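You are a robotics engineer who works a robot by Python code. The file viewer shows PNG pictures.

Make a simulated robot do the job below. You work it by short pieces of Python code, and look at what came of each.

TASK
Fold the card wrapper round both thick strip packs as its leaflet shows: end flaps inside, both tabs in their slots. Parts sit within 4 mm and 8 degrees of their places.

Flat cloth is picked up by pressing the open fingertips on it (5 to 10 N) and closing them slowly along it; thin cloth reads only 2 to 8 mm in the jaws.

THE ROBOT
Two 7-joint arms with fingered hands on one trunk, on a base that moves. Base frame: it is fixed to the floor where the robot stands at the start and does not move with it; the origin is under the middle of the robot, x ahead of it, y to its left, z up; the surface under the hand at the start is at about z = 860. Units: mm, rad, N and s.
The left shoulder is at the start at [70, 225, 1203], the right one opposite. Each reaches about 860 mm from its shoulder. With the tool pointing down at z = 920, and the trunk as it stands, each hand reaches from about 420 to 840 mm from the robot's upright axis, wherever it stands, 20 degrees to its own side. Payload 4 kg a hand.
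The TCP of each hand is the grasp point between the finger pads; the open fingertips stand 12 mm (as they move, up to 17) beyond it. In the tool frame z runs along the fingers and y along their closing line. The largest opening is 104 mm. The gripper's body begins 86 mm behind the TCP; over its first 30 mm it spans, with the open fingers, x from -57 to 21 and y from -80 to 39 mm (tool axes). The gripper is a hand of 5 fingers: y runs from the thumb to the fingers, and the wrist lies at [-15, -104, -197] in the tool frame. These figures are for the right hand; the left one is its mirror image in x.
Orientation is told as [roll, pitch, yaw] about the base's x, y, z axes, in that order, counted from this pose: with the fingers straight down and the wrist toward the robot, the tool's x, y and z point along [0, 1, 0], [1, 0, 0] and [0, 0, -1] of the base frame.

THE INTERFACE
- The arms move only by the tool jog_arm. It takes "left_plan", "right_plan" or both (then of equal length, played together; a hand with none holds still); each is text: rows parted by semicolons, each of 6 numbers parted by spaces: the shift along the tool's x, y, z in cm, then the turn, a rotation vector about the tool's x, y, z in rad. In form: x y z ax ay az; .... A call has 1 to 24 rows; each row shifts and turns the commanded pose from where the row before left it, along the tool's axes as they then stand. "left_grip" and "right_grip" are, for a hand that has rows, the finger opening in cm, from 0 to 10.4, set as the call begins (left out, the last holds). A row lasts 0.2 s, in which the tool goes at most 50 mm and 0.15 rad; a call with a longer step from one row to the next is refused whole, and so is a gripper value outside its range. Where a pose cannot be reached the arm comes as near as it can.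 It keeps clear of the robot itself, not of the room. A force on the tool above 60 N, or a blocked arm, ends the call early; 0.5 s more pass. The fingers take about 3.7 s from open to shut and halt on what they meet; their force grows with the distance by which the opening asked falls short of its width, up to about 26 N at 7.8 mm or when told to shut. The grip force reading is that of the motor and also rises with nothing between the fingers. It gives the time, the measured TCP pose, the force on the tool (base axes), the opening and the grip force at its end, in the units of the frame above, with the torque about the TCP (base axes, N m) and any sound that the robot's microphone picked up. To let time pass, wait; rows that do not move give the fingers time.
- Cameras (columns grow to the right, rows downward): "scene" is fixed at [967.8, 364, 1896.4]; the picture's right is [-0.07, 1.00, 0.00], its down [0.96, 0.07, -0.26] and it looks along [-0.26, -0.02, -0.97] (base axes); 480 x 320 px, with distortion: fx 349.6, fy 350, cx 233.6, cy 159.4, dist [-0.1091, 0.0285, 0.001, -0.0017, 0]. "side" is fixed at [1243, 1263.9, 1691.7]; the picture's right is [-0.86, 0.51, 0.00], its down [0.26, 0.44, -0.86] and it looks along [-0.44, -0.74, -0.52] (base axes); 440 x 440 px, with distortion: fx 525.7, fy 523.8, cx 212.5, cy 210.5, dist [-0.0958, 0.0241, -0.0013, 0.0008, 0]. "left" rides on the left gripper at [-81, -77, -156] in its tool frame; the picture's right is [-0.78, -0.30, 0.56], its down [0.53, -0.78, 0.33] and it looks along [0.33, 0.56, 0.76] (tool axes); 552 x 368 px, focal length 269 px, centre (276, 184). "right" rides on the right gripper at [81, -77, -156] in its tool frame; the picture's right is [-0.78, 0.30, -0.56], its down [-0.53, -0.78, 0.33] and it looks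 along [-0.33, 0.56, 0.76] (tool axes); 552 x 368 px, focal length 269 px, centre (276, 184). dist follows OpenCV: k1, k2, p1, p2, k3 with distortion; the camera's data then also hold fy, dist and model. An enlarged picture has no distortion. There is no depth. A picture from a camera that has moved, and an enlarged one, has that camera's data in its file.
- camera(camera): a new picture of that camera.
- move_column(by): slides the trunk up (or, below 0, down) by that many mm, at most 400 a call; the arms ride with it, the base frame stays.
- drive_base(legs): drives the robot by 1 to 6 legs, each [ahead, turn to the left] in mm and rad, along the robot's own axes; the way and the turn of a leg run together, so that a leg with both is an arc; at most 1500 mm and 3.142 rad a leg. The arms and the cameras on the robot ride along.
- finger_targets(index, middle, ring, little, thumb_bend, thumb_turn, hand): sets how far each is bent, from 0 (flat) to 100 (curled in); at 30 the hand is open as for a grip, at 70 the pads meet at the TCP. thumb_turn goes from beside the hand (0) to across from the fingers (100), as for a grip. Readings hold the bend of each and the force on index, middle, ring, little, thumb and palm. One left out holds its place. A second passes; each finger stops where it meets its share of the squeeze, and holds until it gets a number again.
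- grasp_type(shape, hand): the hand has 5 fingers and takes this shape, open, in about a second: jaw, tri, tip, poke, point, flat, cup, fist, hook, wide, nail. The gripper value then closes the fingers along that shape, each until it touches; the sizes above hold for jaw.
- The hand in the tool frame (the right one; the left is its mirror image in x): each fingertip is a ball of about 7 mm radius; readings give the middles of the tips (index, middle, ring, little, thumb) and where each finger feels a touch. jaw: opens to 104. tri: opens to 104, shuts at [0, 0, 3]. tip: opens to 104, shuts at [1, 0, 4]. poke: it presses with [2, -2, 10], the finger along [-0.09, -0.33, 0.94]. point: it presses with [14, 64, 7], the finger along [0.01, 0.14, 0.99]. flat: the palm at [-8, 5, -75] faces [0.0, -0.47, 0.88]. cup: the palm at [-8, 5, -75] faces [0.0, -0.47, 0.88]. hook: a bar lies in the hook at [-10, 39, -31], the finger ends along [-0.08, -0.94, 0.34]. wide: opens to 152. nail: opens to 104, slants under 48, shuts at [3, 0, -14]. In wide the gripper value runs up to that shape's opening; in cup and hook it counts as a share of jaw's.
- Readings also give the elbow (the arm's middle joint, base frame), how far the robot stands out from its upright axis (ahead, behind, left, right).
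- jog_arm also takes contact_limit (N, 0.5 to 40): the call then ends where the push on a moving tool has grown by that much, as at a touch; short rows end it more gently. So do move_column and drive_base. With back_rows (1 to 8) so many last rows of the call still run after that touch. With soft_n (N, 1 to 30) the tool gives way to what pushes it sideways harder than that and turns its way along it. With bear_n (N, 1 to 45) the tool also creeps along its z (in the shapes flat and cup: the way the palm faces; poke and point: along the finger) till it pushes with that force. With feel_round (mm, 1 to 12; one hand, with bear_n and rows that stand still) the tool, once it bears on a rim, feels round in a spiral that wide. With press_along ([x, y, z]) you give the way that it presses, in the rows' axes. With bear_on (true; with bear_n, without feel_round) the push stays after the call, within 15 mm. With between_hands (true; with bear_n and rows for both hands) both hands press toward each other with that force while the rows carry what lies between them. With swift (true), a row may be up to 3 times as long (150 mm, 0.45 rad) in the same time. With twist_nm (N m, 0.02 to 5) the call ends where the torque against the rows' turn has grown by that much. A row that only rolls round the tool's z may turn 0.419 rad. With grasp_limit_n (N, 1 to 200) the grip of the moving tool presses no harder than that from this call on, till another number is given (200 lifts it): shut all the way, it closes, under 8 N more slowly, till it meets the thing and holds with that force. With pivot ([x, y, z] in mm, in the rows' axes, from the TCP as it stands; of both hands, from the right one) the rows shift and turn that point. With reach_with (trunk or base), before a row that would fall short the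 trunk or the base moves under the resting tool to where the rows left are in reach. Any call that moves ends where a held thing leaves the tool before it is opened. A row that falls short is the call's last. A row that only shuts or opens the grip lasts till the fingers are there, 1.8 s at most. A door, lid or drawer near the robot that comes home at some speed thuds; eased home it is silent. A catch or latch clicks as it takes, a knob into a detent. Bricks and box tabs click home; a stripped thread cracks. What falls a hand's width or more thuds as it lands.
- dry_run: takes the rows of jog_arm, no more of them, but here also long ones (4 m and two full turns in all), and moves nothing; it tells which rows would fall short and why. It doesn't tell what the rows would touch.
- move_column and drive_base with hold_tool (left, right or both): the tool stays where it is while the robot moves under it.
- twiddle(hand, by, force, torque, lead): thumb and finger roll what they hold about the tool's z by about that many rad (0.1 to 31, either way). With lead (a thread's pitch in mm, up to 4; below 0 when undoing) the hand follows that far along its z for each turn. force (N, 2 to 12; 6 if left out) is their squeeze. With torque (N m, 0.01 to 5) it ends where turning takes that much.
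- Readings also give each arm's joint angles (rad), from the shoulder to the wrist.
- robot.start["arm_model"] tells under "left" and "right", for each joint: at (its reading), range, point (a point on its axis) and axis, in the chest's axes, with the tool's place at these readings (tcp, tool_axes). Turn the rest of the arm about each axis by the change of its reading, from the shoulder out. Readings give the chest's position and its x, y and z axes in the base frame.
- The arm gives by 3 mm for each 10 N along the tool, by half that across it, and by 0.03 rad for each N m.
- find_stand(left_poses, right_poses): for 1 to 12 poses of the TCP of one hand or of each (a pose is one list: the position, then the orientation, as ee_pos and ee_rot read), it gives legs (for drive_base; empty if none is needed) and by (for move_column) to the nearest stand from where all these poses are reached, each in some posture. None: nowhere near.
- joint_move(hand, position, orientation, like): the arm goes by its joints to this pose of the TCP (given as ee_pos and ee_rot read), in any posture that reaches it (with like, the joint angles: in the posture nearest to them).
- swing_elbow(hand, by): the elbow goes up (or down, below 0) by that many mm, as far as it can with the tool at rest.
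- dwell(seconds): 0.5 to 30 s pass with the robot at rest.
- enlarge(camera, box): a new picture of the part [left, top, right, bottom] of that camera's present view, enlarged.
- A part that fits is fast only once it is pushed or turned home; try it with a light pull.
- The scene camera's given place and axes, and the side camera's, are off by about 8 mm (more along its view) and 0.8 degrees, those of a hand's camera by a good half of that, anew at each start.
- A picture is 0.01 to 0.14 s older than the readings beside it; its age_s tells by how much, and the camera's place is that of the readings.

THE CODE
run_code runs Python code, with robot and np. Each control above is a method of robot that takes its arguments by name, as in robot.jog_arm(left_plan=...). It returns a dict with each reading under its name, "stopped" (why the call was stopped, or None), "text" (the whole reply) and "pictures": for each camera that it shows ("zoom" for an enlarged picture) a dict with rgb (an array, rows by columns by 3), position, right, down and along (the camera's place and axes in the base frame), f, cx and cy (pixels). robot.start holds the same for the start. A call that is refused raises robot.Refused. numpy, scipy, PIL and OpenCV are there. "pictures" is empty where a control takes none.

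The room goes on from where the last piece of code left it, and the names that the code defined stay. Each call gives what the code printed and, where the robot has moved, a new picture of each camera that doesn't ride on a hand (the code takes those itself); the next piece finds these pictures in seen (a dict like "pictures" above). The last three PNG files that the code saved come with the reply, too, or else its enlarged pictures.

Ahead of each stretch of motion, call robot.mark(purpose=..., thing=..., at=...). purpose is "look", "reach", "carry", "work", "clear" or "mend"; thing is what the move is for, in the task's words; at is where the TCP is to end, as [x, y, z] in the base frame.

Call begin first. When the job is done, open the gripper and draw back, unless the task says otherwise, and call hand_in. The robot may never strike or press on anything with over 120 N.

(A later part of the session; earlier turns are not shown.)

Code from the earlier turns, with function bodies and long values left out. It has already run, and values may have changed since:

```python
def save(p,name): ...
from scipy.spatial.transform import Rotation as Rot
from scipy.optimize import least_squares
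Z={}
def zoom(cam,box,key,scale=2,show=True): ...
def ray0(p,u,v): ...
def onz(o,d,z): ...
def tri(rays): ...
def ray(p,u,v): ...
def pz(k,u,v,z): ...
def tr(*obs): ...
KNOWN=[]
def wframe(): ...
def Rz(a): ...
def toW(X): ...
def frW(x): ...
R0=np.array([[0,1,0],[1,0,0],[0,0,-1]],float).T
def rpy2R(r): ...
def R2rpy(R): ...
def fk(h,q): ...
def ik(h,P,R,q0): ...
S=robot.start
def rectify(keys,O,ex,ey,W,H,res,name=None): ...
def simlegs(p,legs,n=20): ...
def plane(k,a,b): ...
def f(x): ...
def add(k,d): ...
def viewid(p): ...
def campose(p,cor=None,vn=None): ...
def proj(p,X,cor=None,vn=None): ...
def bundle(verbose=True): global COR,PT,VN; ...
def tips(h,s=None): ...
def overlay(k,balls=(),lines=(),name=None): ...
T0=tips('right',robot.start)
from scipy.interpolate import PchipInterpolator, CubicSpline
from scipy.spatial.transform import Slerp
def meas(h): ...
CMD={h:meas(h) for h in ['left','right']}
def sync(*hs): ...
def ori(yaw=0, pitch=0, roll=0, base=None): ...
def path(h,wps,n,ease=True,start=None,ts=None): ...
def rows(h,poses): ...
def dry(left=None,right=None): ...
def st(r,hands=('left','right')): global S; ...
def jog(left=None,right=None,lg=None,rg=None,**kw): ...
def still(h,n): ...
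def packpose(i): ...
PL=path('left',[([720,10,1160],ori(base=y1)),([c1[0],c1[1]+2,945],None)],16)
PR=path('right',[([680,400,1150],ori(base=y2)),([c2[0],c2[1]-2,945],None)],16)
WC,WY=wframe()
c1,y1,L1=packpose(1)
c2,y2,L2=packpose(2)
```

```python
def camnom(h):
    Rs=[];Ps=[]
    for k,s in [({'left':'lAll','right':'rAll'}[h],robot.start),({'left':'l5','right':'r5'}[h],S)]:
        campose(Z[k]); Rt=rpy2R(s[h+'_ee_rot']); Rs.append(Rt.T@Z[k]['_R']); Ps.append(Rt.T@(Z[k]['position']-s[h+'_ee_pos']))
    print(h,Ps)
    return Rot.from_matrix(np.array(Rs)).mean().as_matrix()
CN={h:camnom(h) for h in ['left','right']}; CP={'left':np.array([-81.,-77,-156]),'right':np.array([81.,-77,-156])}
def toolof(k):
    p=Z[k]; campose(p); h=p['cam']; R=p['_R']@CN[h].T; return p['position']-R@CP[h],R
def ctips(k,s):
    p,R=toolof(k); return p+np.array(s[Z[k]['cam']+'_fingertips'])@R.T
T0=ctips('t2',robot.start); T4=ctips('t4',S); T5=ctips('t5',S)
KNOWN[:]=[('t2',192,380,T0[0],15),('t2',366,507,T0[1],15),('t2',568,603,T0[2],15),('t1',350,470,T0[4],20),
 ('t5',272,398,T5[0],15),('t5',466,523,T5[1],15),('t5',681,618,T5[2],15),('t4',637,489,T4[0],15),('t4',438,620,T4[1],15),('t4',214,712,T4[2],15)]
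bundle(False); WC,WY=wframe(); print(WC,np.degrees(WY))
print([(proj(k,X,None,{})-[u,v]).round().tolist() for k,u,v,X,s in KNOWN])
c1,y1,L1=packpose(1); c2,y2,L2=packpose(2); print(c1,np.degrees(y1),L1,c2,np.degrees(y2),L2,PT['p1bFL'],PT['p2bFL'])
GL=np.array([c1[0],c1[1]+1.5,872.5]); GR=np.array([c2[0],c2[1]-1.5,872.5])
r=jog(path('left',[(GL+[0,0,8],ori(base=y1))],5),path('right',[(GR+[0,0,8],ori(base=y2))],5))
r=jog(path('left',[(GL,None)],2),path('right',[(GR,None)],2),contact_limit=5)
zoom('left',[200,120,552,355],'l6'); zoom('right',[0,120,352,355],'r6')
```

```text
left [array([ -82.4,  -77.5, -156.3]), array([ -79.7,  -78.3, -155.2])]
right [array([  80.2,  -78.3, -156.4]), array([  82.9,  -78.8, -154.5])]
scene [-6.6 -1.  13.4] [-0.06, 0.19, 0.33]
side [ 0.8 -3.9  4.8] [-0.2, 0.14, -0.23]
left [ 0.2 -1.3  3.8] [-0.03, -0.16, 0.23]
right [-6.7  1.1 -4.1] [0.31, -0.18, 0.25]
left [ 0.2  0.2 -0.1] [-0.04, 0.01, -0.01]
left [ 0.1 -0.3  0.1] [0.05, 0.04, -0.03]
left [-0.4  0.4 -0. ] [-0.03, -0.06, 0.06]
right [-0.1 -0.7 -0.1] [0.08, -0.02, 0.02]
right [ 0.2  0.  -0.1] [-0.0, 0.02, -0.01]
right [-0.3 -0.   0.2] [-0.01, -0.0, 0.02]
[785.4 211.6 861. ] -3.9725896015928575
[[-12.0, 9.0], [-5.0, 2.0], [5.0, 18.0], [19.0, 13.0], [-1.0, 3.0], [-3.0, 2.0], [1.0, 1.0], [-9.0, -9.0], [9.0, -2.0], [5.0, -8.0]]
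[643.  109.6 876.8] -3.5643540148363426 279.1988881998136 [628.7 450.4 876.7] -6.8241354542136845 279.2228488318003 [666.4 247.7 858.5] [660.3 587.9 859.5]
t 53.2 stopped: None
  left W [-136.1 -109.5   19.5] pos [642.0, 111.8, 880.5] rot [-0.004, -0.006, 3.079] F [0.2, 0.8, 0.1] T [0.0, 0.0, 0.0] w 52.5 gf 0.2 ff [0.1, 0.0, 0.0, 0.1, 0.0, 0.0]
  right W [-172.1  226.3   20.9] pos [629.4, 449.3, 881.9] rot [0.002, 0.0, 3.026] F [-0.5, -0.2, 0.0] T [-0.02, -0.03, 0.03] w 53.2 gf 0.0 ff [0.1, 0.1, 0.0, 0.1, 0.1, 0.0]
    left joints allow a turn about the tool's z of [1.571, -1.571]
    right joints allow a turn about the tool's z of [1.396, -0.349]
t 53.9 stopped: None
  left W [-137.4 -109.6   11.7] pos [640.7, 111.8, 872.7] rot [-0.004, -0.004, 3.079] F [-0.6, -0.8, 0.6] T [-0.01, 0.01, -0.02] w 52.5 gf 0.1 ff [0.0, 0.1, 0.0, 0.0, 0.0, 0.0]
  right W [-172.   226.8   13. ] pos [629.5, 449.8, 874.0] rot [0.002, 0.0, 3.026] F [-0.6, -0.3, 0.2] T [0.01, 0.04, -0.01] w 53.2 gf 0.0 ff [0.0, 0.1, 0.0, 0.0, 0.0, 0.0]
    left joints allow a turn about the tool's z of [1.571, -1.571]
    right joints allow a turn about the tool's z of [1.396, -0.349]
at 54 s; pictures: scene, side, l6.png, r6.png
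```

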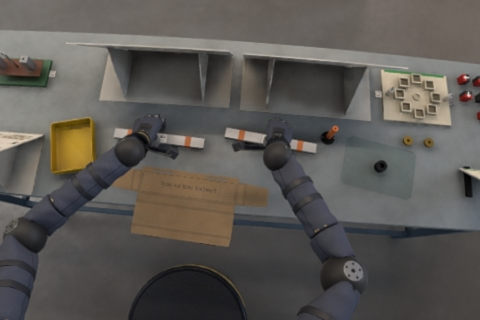

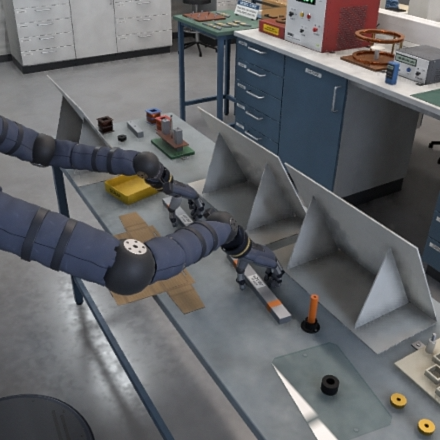

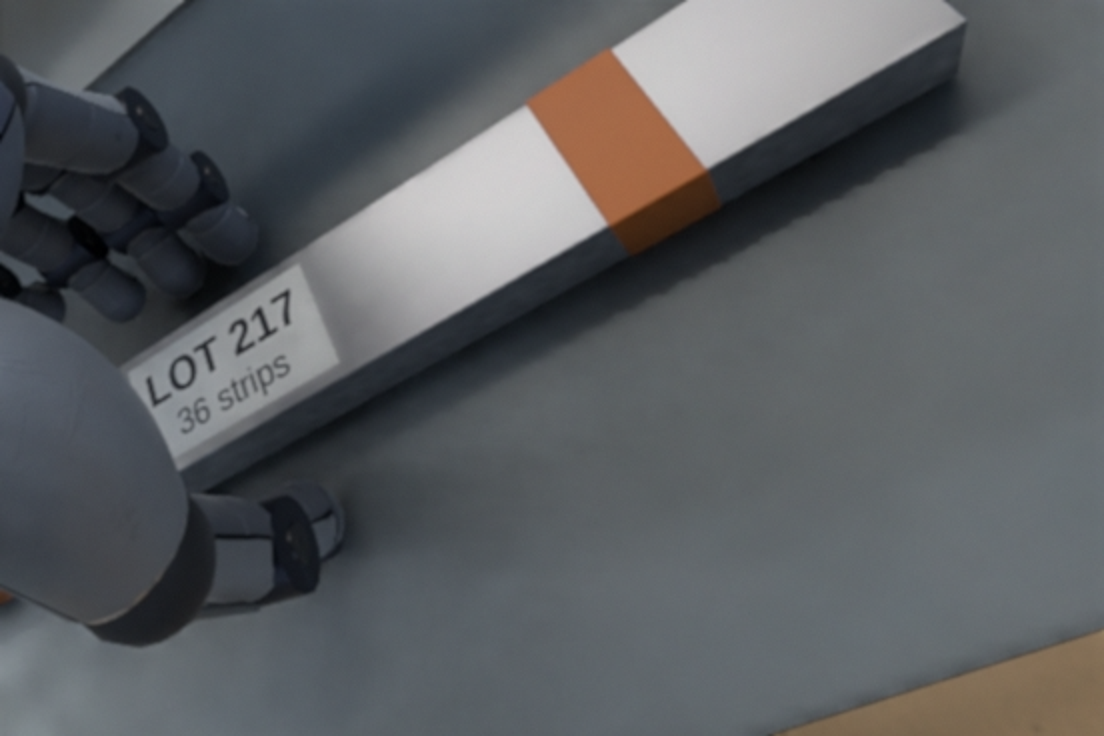

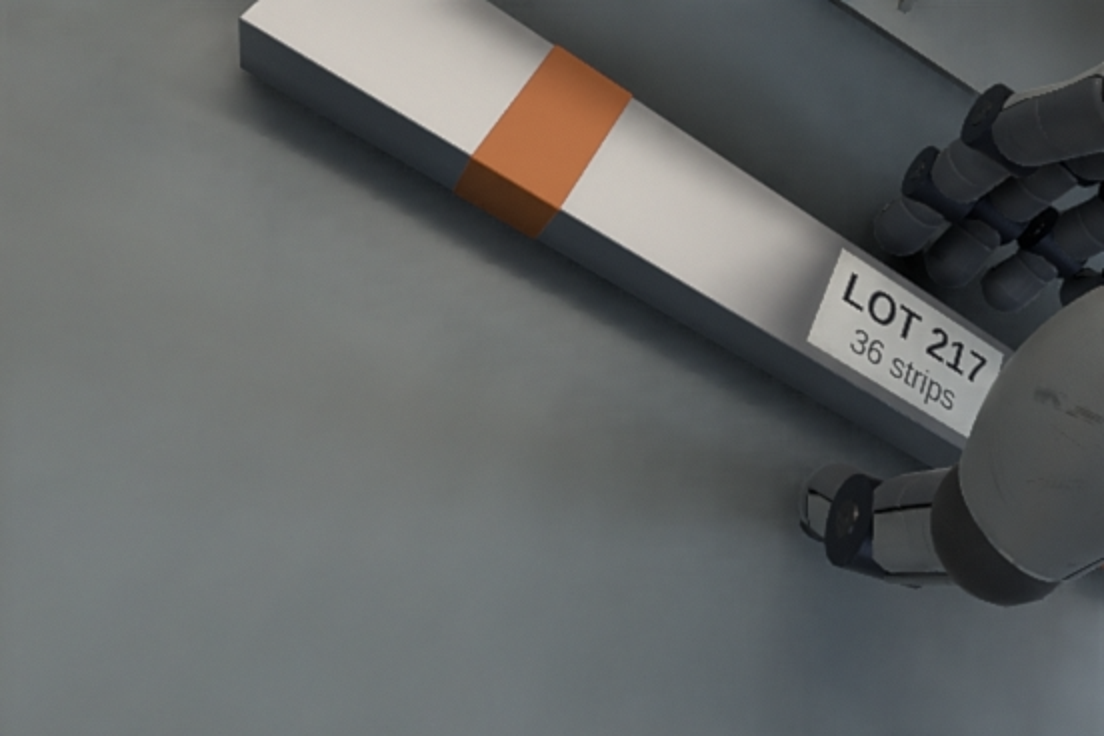

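```python
add('l6',{'p1FL':(967,20),'p1bFL':(958,76),'l1NL':(301,263),'l1FL':(340,361)})
add('r6',{'p2FR':(240,18),'l2NR':(843,249),'l2FR':(807,340),'l2NL':(1003,353)})
r=jog(still('left',1),still('right',1),lg=0,rg=0)
print(S['left_fingertips'],S['right_fingertips'])
if min(S['left_grasp_force'],S['right_grasp_force'])>15:
    robot.mark(purpose='carry',thing='both thick strip packs',at=[800,212,876])
    r=jog(path('left',[(GL+[3,2,22],None)],4),path('right',[(GR+[3,0,22],None)],4))
    print(S['left_fingertips'],S['right_fingertips'])
zoom('left',[200,100,552,335],'l7'); zoom('right',[0,100,352,335],'r7'); zoom('side',[150,175,310,335],'d7')
```

```text
t 56.0 stopped: None
  left W [-137.5 -109.3   11.8] pos [640.7, 112.1, 872.8] rot [-0.004, -0.001, 3.074] F [0.0, -1.1, -0.4] T [0.02, 0.02, -0.15] w 21.8 gf 25.8 ff [12.2, 7.4, 4.2, 0.0, 23.5, 0.1]
  right W [-172.1  226.9   12.7] pos [629.4, 449.9, 873.7] rot [0.002, -0.001, 3.026] F [-2.4, 0.1, 1.3] T [0.02, 0.0, 0.09] w 23.2 gf 26.2 ff [14.0, 7.4, 4.1, 0.0, 22.9, 0.0]
    left_mean force [-0.38, 0.01, 0.29]
    left_touch [[-6.0, 14.0, 4.0], [11.0, 14.5, 4.2], [26.2, 13.5, -0.2], None, [-0.5, -16.0, 2.8]]
    right_mean force [-1.07, 0.21, 0.2]
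    right_touch [[7.1, 16.4, 4.1], [-11.0, 15.6, 3.1], [-27.0, 15.4, -0.5], None, [1.0, -14.2, 2.4]]
    left joints allow a turn about the tool's z of [1.571, -1.571]
    right joints allow a turn about the tool's z of [1.396, -0.349]
[[-5.6, 18.1, 3.9], [11.0, 19.2, 3.7], [27.0, 19.2, 0.0], [42.2, 15.4, -12.6], [-1.0, -20.9, 3.2]] [[6.2, 20.1, 4.4], [-11.6, 21.2, 4.3], [-27.5, 20.7, 0.3], [-42.9, 16.9, -12.1], [0.7, -19.1, 1.6]]
t 58.1 stopped: None
  left W [-133.  -108.4   33.8] pos [645.2, 112.7, 894.8] rot [-0.004, 0.0, 3.078] F [0.0, 0.2, -11.1] T [0.0, 0.01, 0.02] w 20.9 gf 26.2 ff [13.8, 6.4, 2.2, 0.0, 22.6, 0.0]
  right W [-169.4  225.9   33.8] pos [632.1, 448.7, 894.8] rot [0.0, 0.002, 3.02] F [0.8, 0.1, -11.0] T [-0.03, 0.0, -0.01] w 22.0 gf 26.1 ff [12.7, 6.2, 2.6, 0.0, 21.4, 0.0]
    left_touch [[-6.5, 15.1, 4.4], [10.9, 13.1, 4.0], [26.7, 11.6, 0.5], None, [-2.3, -16.4, 3.2]]
    right_touch [[5.6, 15.6, 3.4], [-9.8, 14.8, 3.8], [-27.0, 14.1, -0.1], None, [0.9, -14.5, 3.0]]
    left joints allow a turn about the tool's z of [1.745, -1.571]
    right joints allow a turn about the tool's z of [1.396, -0.349]
[[-4.4, 18.9, 3.7], [11.5, 17.7, 4.4], [26.5, 17.1, 0.3], [42.2, 15.4, -12.6], [-1.7, -20.4, 3.5]] [[6.1, 20.2, 4.1], [-11.4, 20.3, 4.5], [-27.7, 20.6, -0.6], [-42.7, 15.8, -11.4], [0.7, -19.2, 3.5]]
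at 58 s; pictures: scene, side, l7.png, r7.png, d7.png
```

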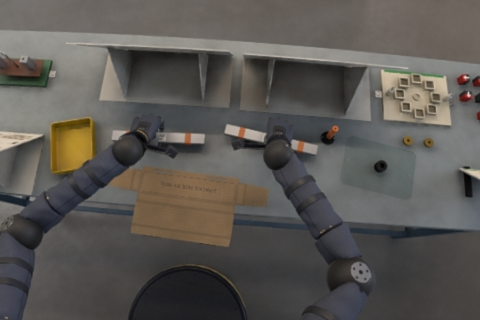

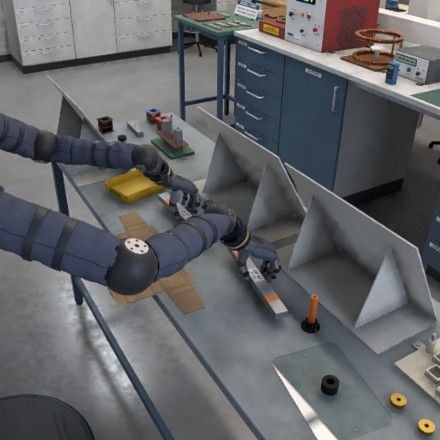

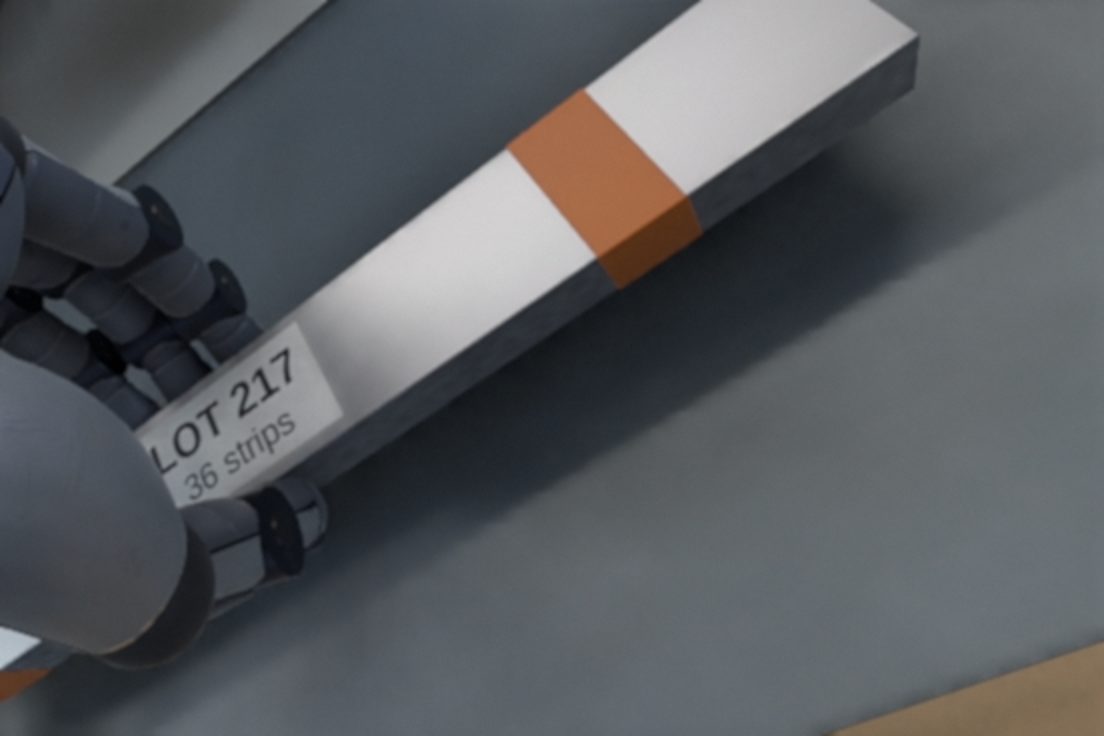

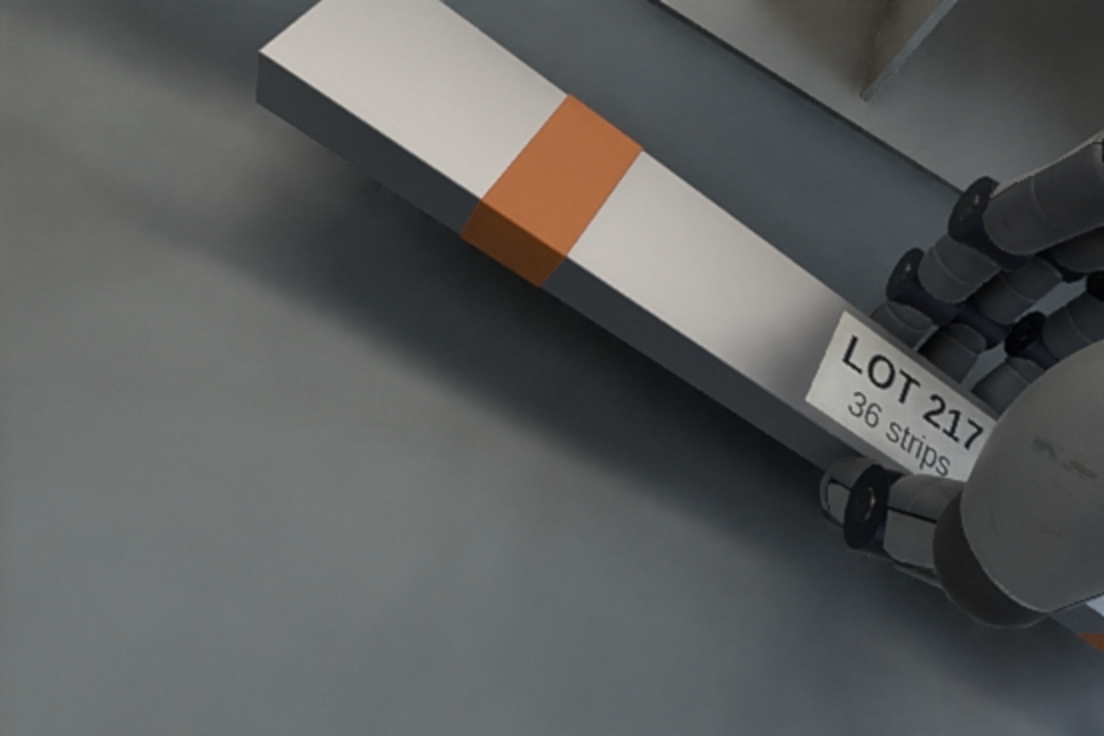

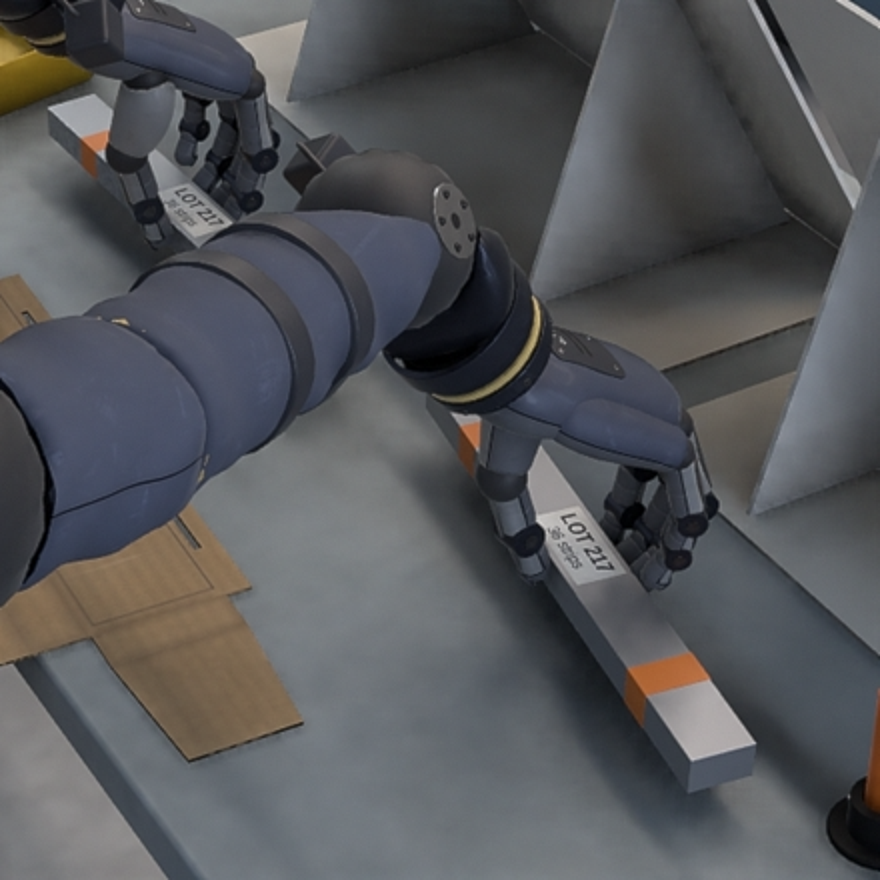

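```python
bundle(False); WC,WY=wframe(); print(WC,np.degrees(WY))
c1,y1,L1=packpose(1); c2,y2,L2=packpose(2); print(c1,np.degrees(y1),L1,c2,np.degrees(y2),L2,PT['p1bFL'],PT['p2bFL'])
for n in PT:
    if n[1]=='1': print(n,(PT[n]-c1)@Rz(y1))
for o in [('l6',527,104),('l6',610,48),('l6',708,169),('l6',610,227)]: print((pz(*o,c1[2]+.2)-c1)@Rz(y1))
for o in [('r6',556,45),('r6',633,95),('r6',561,209),('r6',471,155)]: print((pz(*o,c2[2]+.2)-c2)@Rz(y2))
zoom('scene',[105,105,210,175],'s7a'); zoom('scene',[218,105,323,175],'s7b')
```

```text
scene [-6.9 -1.1 13.2] [-0.04, 0.21, 0.3]
side [ 1.4 -4.9  5. ] [-0.21, 0.12, -0.25]
left [ 0.3 -1.6  3. ] [-0.04, -0.19, 0.18]
right [-7.2  1.3 -4.6] [0.37, -0.11, 0.25]
left [0.1 0.3 0.1] [-0.05, -0.0, 0.01]
left [ 0.1 -0.1 -0.3] [-0.0, 0.01, -0.03]
left [-0.  -0.4  0.2] [0.06, 0.02, -0.02]
left [-0.4  0.3  0. ] [-0.02, -0.05, 0.05]
right [-0.1 -0.7 -0.2] [0.09, -0.03, 0.01]
right [-0.9  0.3  0.1] [-0.02, -0.06, 0.02]
right [ 0.6 -0.3 -0.1] [0.02, 0.06, -0.02]
right [-0.2 -0.   0.1] [-0.01, 0.01, 0.01]
[785.2 211.9 861.9] -3.9466108426140263
[642.9 109.8 877.7] -3.530632814374731 278.8946501144559 [628.4 450.4 877.7] -6.7878529172387045 279.0895482676826 [666.4 247.9 859.4] [660.  587.9 860.5]
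p1NR [ -14.9 -139.7   -0.1]
p1FR [  14.9 -139.2    0.2]
p1NL [-14.7 139.4  -0.1]
p1FL [ 14.7 139.4   0. ]
p1bFL [ 15.  139.3 -18.3]
l1NR [-11.6 -25.2   0.2]
l1FR [ 12.1 -25.    0.3]
l1NL [-11.9  25.    0.1]
l1FL [12.  24.8  0.2]
[-14.5  80.9   0.2]
[-15.   98.5   0.2]
[15.  98.6  0.2]
[15.3 80.8  0.2]
[-15.3 -98.7   0.2]
[-15.5 -81.2   0.2]
[ 14.6 -81.    0.2]
[ 14.6 -99.1   0.2]
at 58 s; pictures: s7a.png, s7b.png
```

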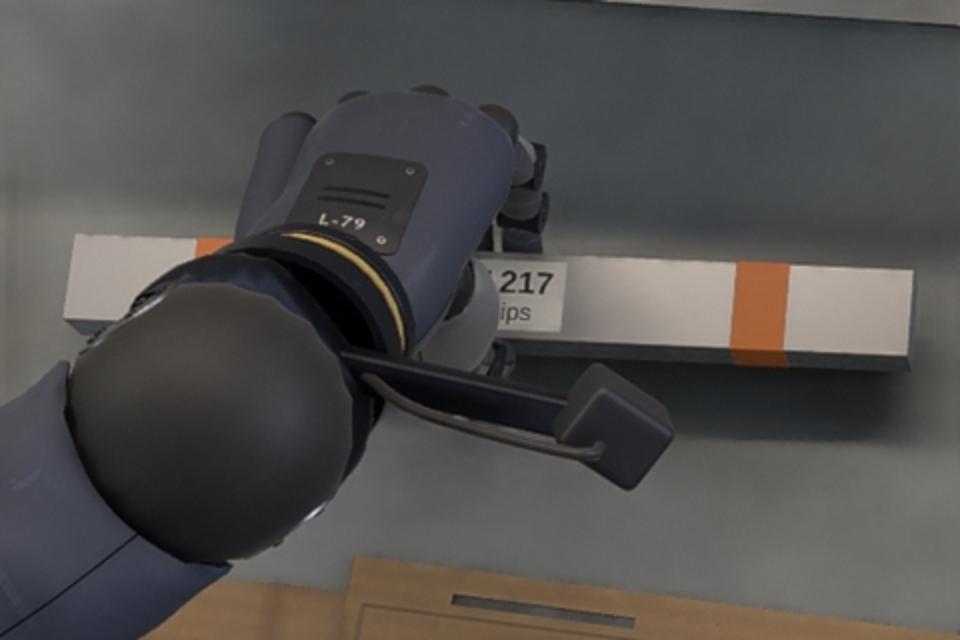

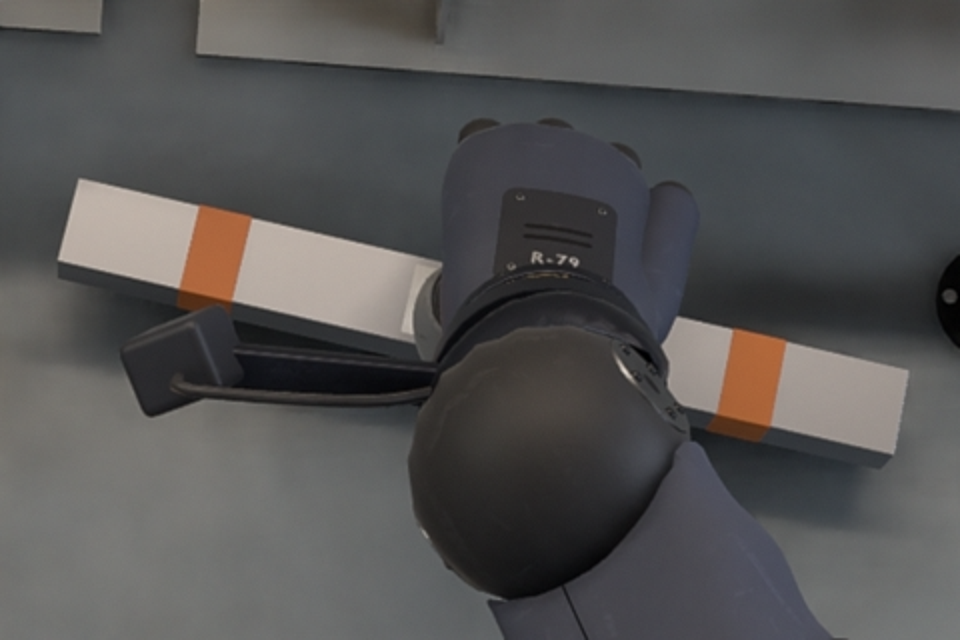

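```python
PM={}
for a,sa in(('N',-1),('F',1)):
    for b,sb in(('R',-1),('L',1)):
        PM['p'+a+b]=[14.85*sa,139.5*sb,0]; PM['b'+a+b]=[14.85*sa,139.5*sb,-18]; PM['l'+a+b]=[12*sa,25*sb,.2]
        PM['ti'+a+b]=[15*sa,81*sb,.2]; PM['to'+a+b]=[15*sa,98.7*sb,.2]
def fitpack(obs,x0):
    def res(x):
        R=Rot.from_rotvec(x[3:]).as_matrix()
        return np.concatenate([proj(k,x[:3]+R@PM[n])-uv for k,d in obs.items() for n,uv in d.items()])
    s=least_squares(res,np.r_[x0,0,0,0],x_scale=[1,1,1,.005,.005,.005])
    print('pack W',toW(s.x[:3]),'rot deg',np.round(np.degrees(s.x[3:]-[0,0,WY]),2).tolist(),'rms',round(np.sqrt(np.mean(s.fun**2)),1))
    return s.x[:3],Rot.from_rotvec(s.x[3:]).as_matrix()
P1=fitpack({'s7a':{'pNR':(76,234),'pFR':(63,317),'pNL':(913,270),'pFL':(907,356)},'l7':{'pFL':(920,36),'lNL':(296,321),'lFL':(345,415),'tiNL':(507,149),'toNL':(583,88),'toFL':(690,196),'tiFL':(597,259)},'d7':{'pNR':(94,95),'pFR':(48,106)}},c1)
P2=fitpack({'s7b':{'pNR':(79,178),'pFR':(57,260),'pNL':(909,370),'pFL':(893,455)},'r7':{'pFR':(258,51),'lNR':(845,310),'lFR':(805,399),'toNR':(570,94),'tiNR':(644,149),'tiFR':(567,257),'toFR':(482,200)},'d7':{'pNL':(756,744),'pFL':(692,763)}},c2)
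def handfor(h,P,target,full=False):
    p,R=CMD[h]; dR=Rz(WY)@P[1].T
    rv=Rot.from_matrix(dR).as_rotvec()
    if not full: rv[1]=0
    dR=Rot.from_rotvec(rv).as_matrix()
    return frW(target)+dR@(p-P[0]),dR@R
T1=handfor('left',P1,[15,0,18+6]); print(T1[0],R2rpy(T1[1]).round(3).tolist())
robot.mark(purpose='carry',thing='first thick strip pack onto the wrapper',at=[float(x) for x in T1[0]-[0,0,6]])
mid=(CMD['left'][0]+T1[0])/2; mid[2]=905
r=jog(path('left',[(mid,T1[1]),(T1[0],None)],10))
zoom('scene',[125,150,255,237],'s8'); zoom('left',[200,100,552,335],'l8'); zoom('side',[110,200,210,300],'d8')
```

```text
pack W [-131.  -109.7   36.2] rot deg [0.33, 0.54, 4.81] rms 1.4
pack W [-168.9  227.1   37. ] rot deg [-1.59, 0.29, -5.55] rms 0.9
[799.3 212.6 882.2] [0.006, 0.001, 2.996]
t 60.5 stopped: None
  left W [13.8  2.8 21. ] pos [799.2, 213.7, 882.9] rot [0.005, 0.001, 2.995] F [0.1, 0.5, -10.7] T [0.01, -0.01, 0.02] w 20.7 gf 26.0 ff [12.8, 7.5, 3.3, 0.1, 23.5, 0.1]
    left_touch [[-5.2, 15.9, 4.1], [10.9, 14.1, 4.0], [26.9, 13.2, 0.7], None, [-0.7, -16.6, 3.3]]
    right_touch [[5.2, 15.8, 3.8], [-11.5, 15.1, 4.2], [-27.3, 15.0, 0.3], None, [-0.3, -14.1, 2.3]]
    left joints allow a turn about the tool's z of [3.84, -0.873]
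at 60 s; pictures: scene, side, s8.png, l8.png, d8.png
```

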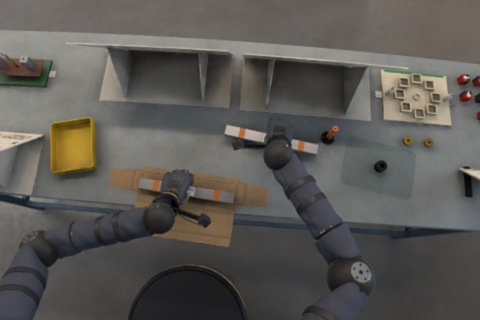

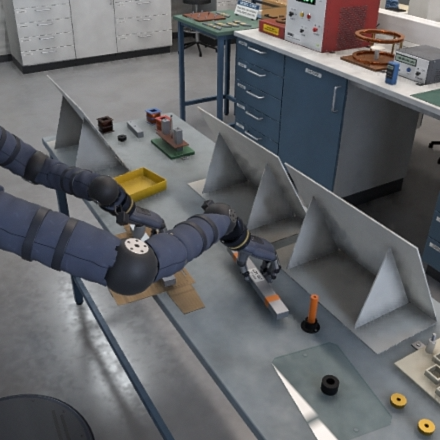

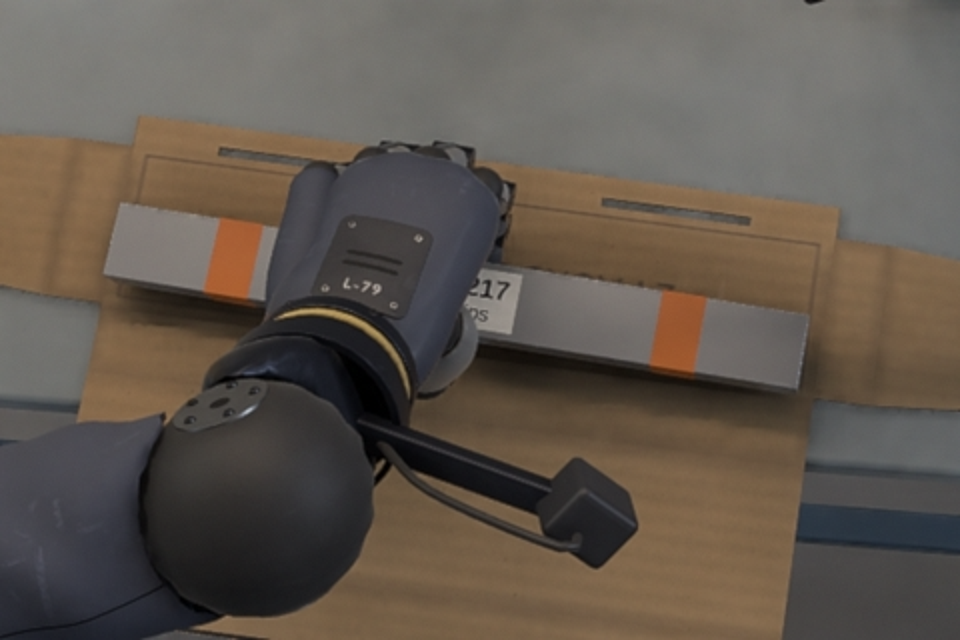

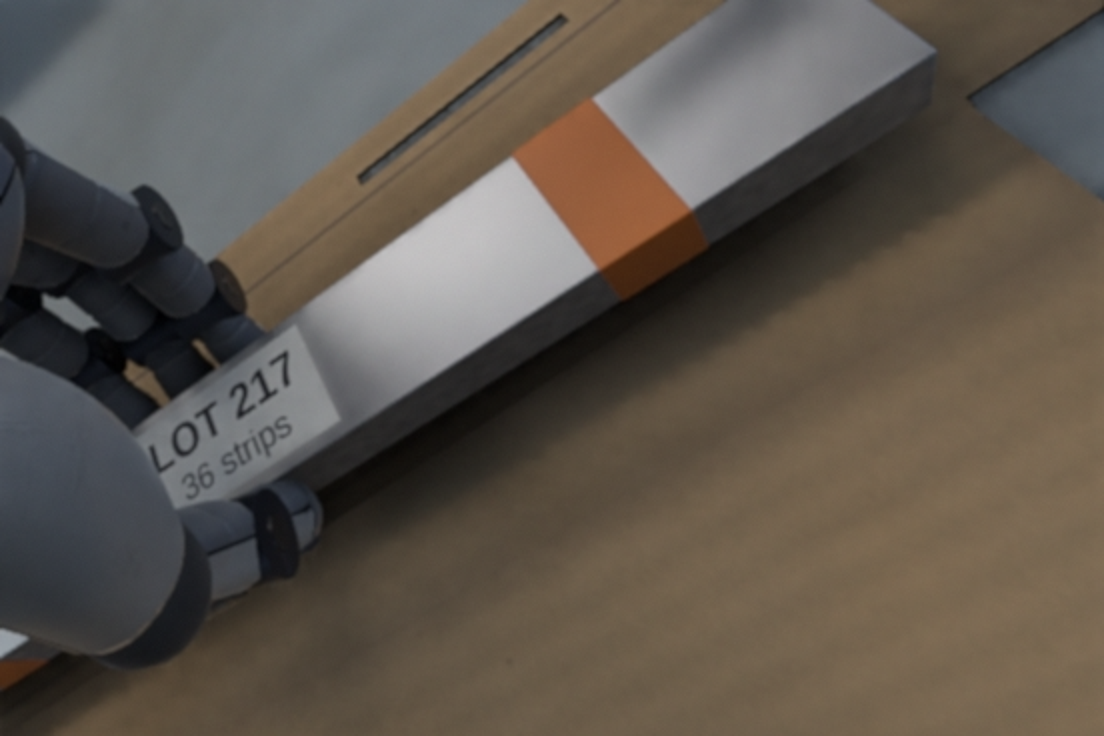

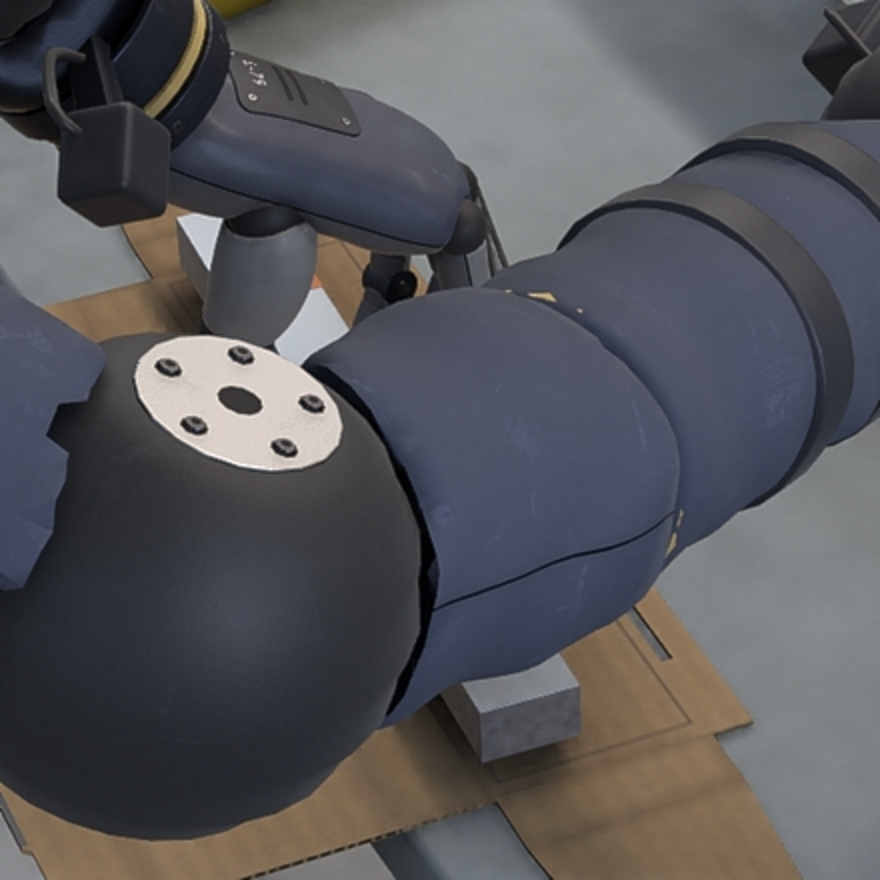

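```python
for n,o in {'rNR':('s8',147,156),'rNL':('s8',820,244),'rNLd':('d8',691,721)}.items(): print(n,toW(pz(*o,WC[2])))
P1=fitpack({'s8':{'pNR':(120,202),'pFR':(104,274),'pNL':(809,314),'pFL':(798,388)},'d8':{'pNL':(580,685),'pFL':(482,712),'pFR':(177,217),'bFL':(483,762)}},WC)
T1=handfor('left',P1,[14.8,0,18+0.5]); print(T1[0]-CMD['left'][0])
r=jog(path('left',[(T1[0]+[0,0,3],T1[1]),(T1[0]-[0,0,2],None)],5),contact_limit=9)
zoom('scene',[125,150,255,237],'s8'); zoom('side',[110,200,210,300],'d8')
```

```text
rNR [ -29.2 -139.6    0. ]
rNL [-29.7 140.2   0. ]
rNLd [-29.7 139.3   0. ]
pack W [14.5  0.1 25.4] rot deg [0.15, -0.78, -1.67] rms 0.6
[ 0.2 -0.2 -6.9]
t 61.7 stopped: None
  left W [15.5  3.1 13.8] pos [800.9, 213.9, 875.7] rot [0.008, 0.0, 3.024] F [0.5, 0.2, -9.1] T [-0.01, 0.02, -0.02] w 20.6 gf 26.0 ff [12.8, 7.5, 3.2, 0.1, 23.8, 0.1]
    left_touch [[-5.6, 14.0, 4.3], [11.0, 14.4, 3.4], [26.3, 12.6, -0.5], None, [-1.0, -15.6, 3.3]]
    right_touch [[5.9, 16.1, 3.8], [-10.9, 15.3, 3.6], [-27.4, 14.6, 0.2], None, [-0.4, -14.1, 2.5]]
    left joints allow a turn about the tool's z of [3.84, -0.873]
at 62 s; pictures: scene, side, s8.png, d8.png
```

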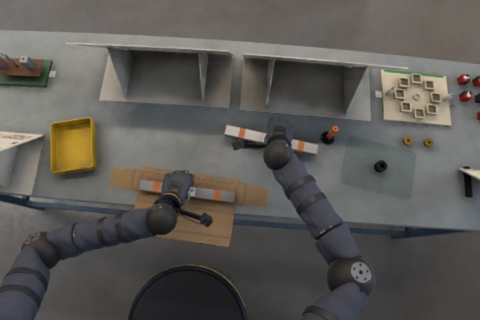

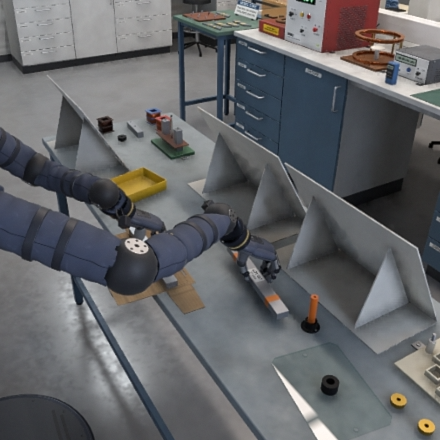

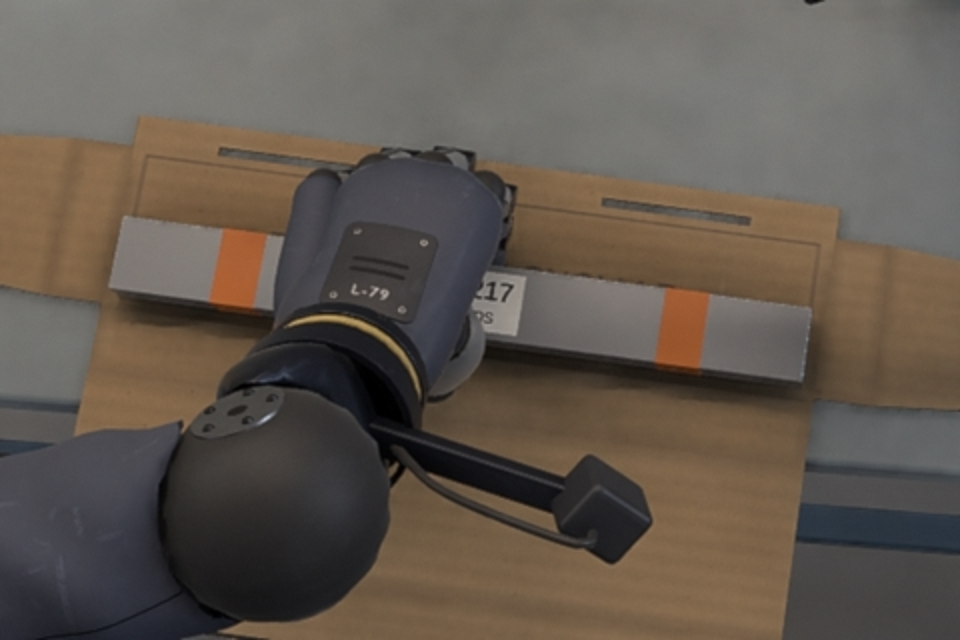

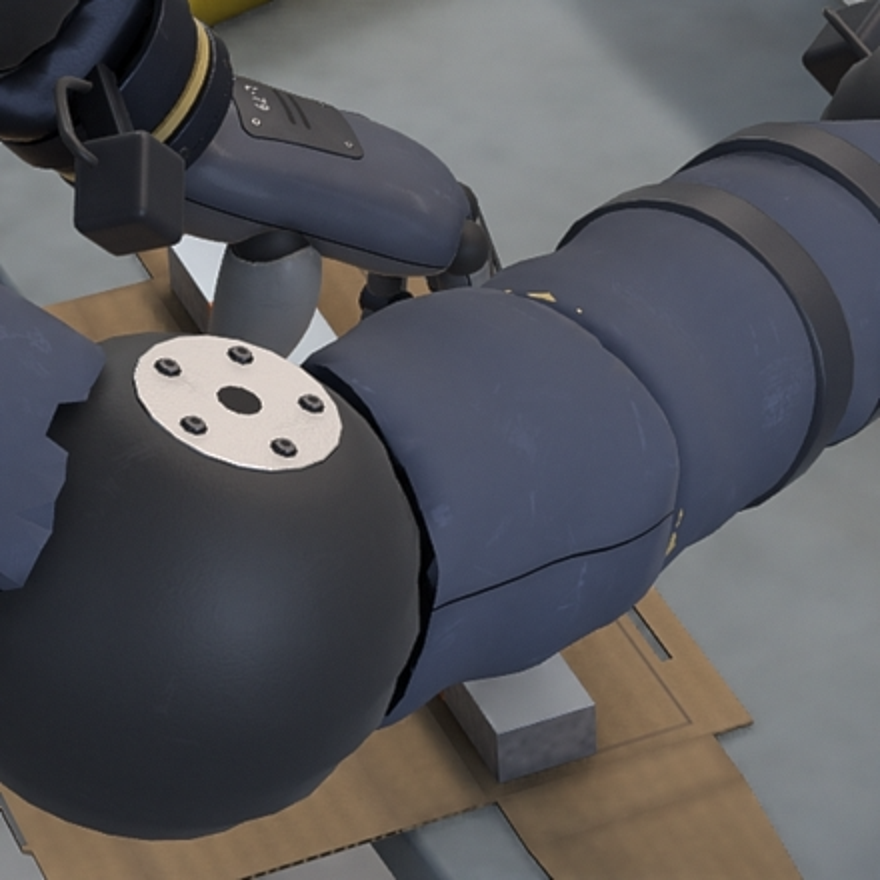

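```python
P1=fitpack({'s8':{'pNR':(124,215),'pFR':(109,287),'pNL':(812,307),'pFL':(803,381)},'d8':{'pNL':(596,705),'pFL':(499,733),'pFR':(168,246),'bFL':(500,783)}},WC)
print(toW(CMD['left'][0]))
```

```text
pack W [14.3  0.8 16.6] rot deg [0.33, -0.96, -0.01] rms 1.0
[14.3  1.5 11.5]
at 62 s; pictures: none, as the robot has not moved
```

```python
def dW(x): return Rz(WY)@np.asarray(x,float)
def rel(h,d,R=None): return (CMD[h][0]+dW(d),R)
r=jog(path('left',[rel('left',[0.2,-0.6,-2.0])],1))
robot.mark(purpose='clear',thing='first thick strip pack',at=[float(x) for x in frW([0,-255,75])])
r=jog(still('left',1),lg=44)
zoom('scene',[218,105,323,175],'s7b'); zoom('side',[150,175,310,335],'d7'); zoom('right',[0,100,352,335],'r7')
```

```text
t 62.2 stopped: None
  left W [15.5  2.8 13.5] pos [800.9, 213.6, 875.4] rot [0.005, 0.0, 3.023] F [-0.7, 1.7, -6.0] T [0.03, 0.03, -0.01] w 20.6 gf 25.7 ff [13.1, 7.9, 3.4, 0.1, 23.7, 0.0]
    left_touch [[-5.9, 14.5, 4.3], [11.1, 13.6, 3.3], [26.9, 13.3, -0.3], None, [-1.6, -16.1, 2.8]]
    right_touch [[6.0, 16.2, 4.4], [-10.6, 14.4, 4.5], [-27.3, 14.3, 0.7], None, [-0.5, -13.9, 2.9]]
    left joints allow a turn about the tool's z of [3.84, -0.873]
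t 64.8 stopped: None
  left W [14.3  1.4 13.6] pos [799.6, 212.3, 875.5] rot [0.008, 0.001, 3.024] F [-0.7, -0.3, -0.2] T [-0.01, 0.01, -0.04] w 43.0 gf 0.1 ff [0.0, 0.0, 0.0, 0.1, 0.0, 0.0]
    left_mean force [-0.1, -0.02, -1.63]
    right_mean force [-0.07, -0.09, -11.17]
    right_touch [[6.0, 15.8, 3.6], [-10.9, 14.8, 4.4], [-26.5, 15.2, 1.2], None, [-0.3, -14.9, 3.1]]
    left joints allow a turn about the tool's z of [3.84, -0.873]
at 65 s; pictures: scene, side, s7b.png, d7.png, r7.png
```

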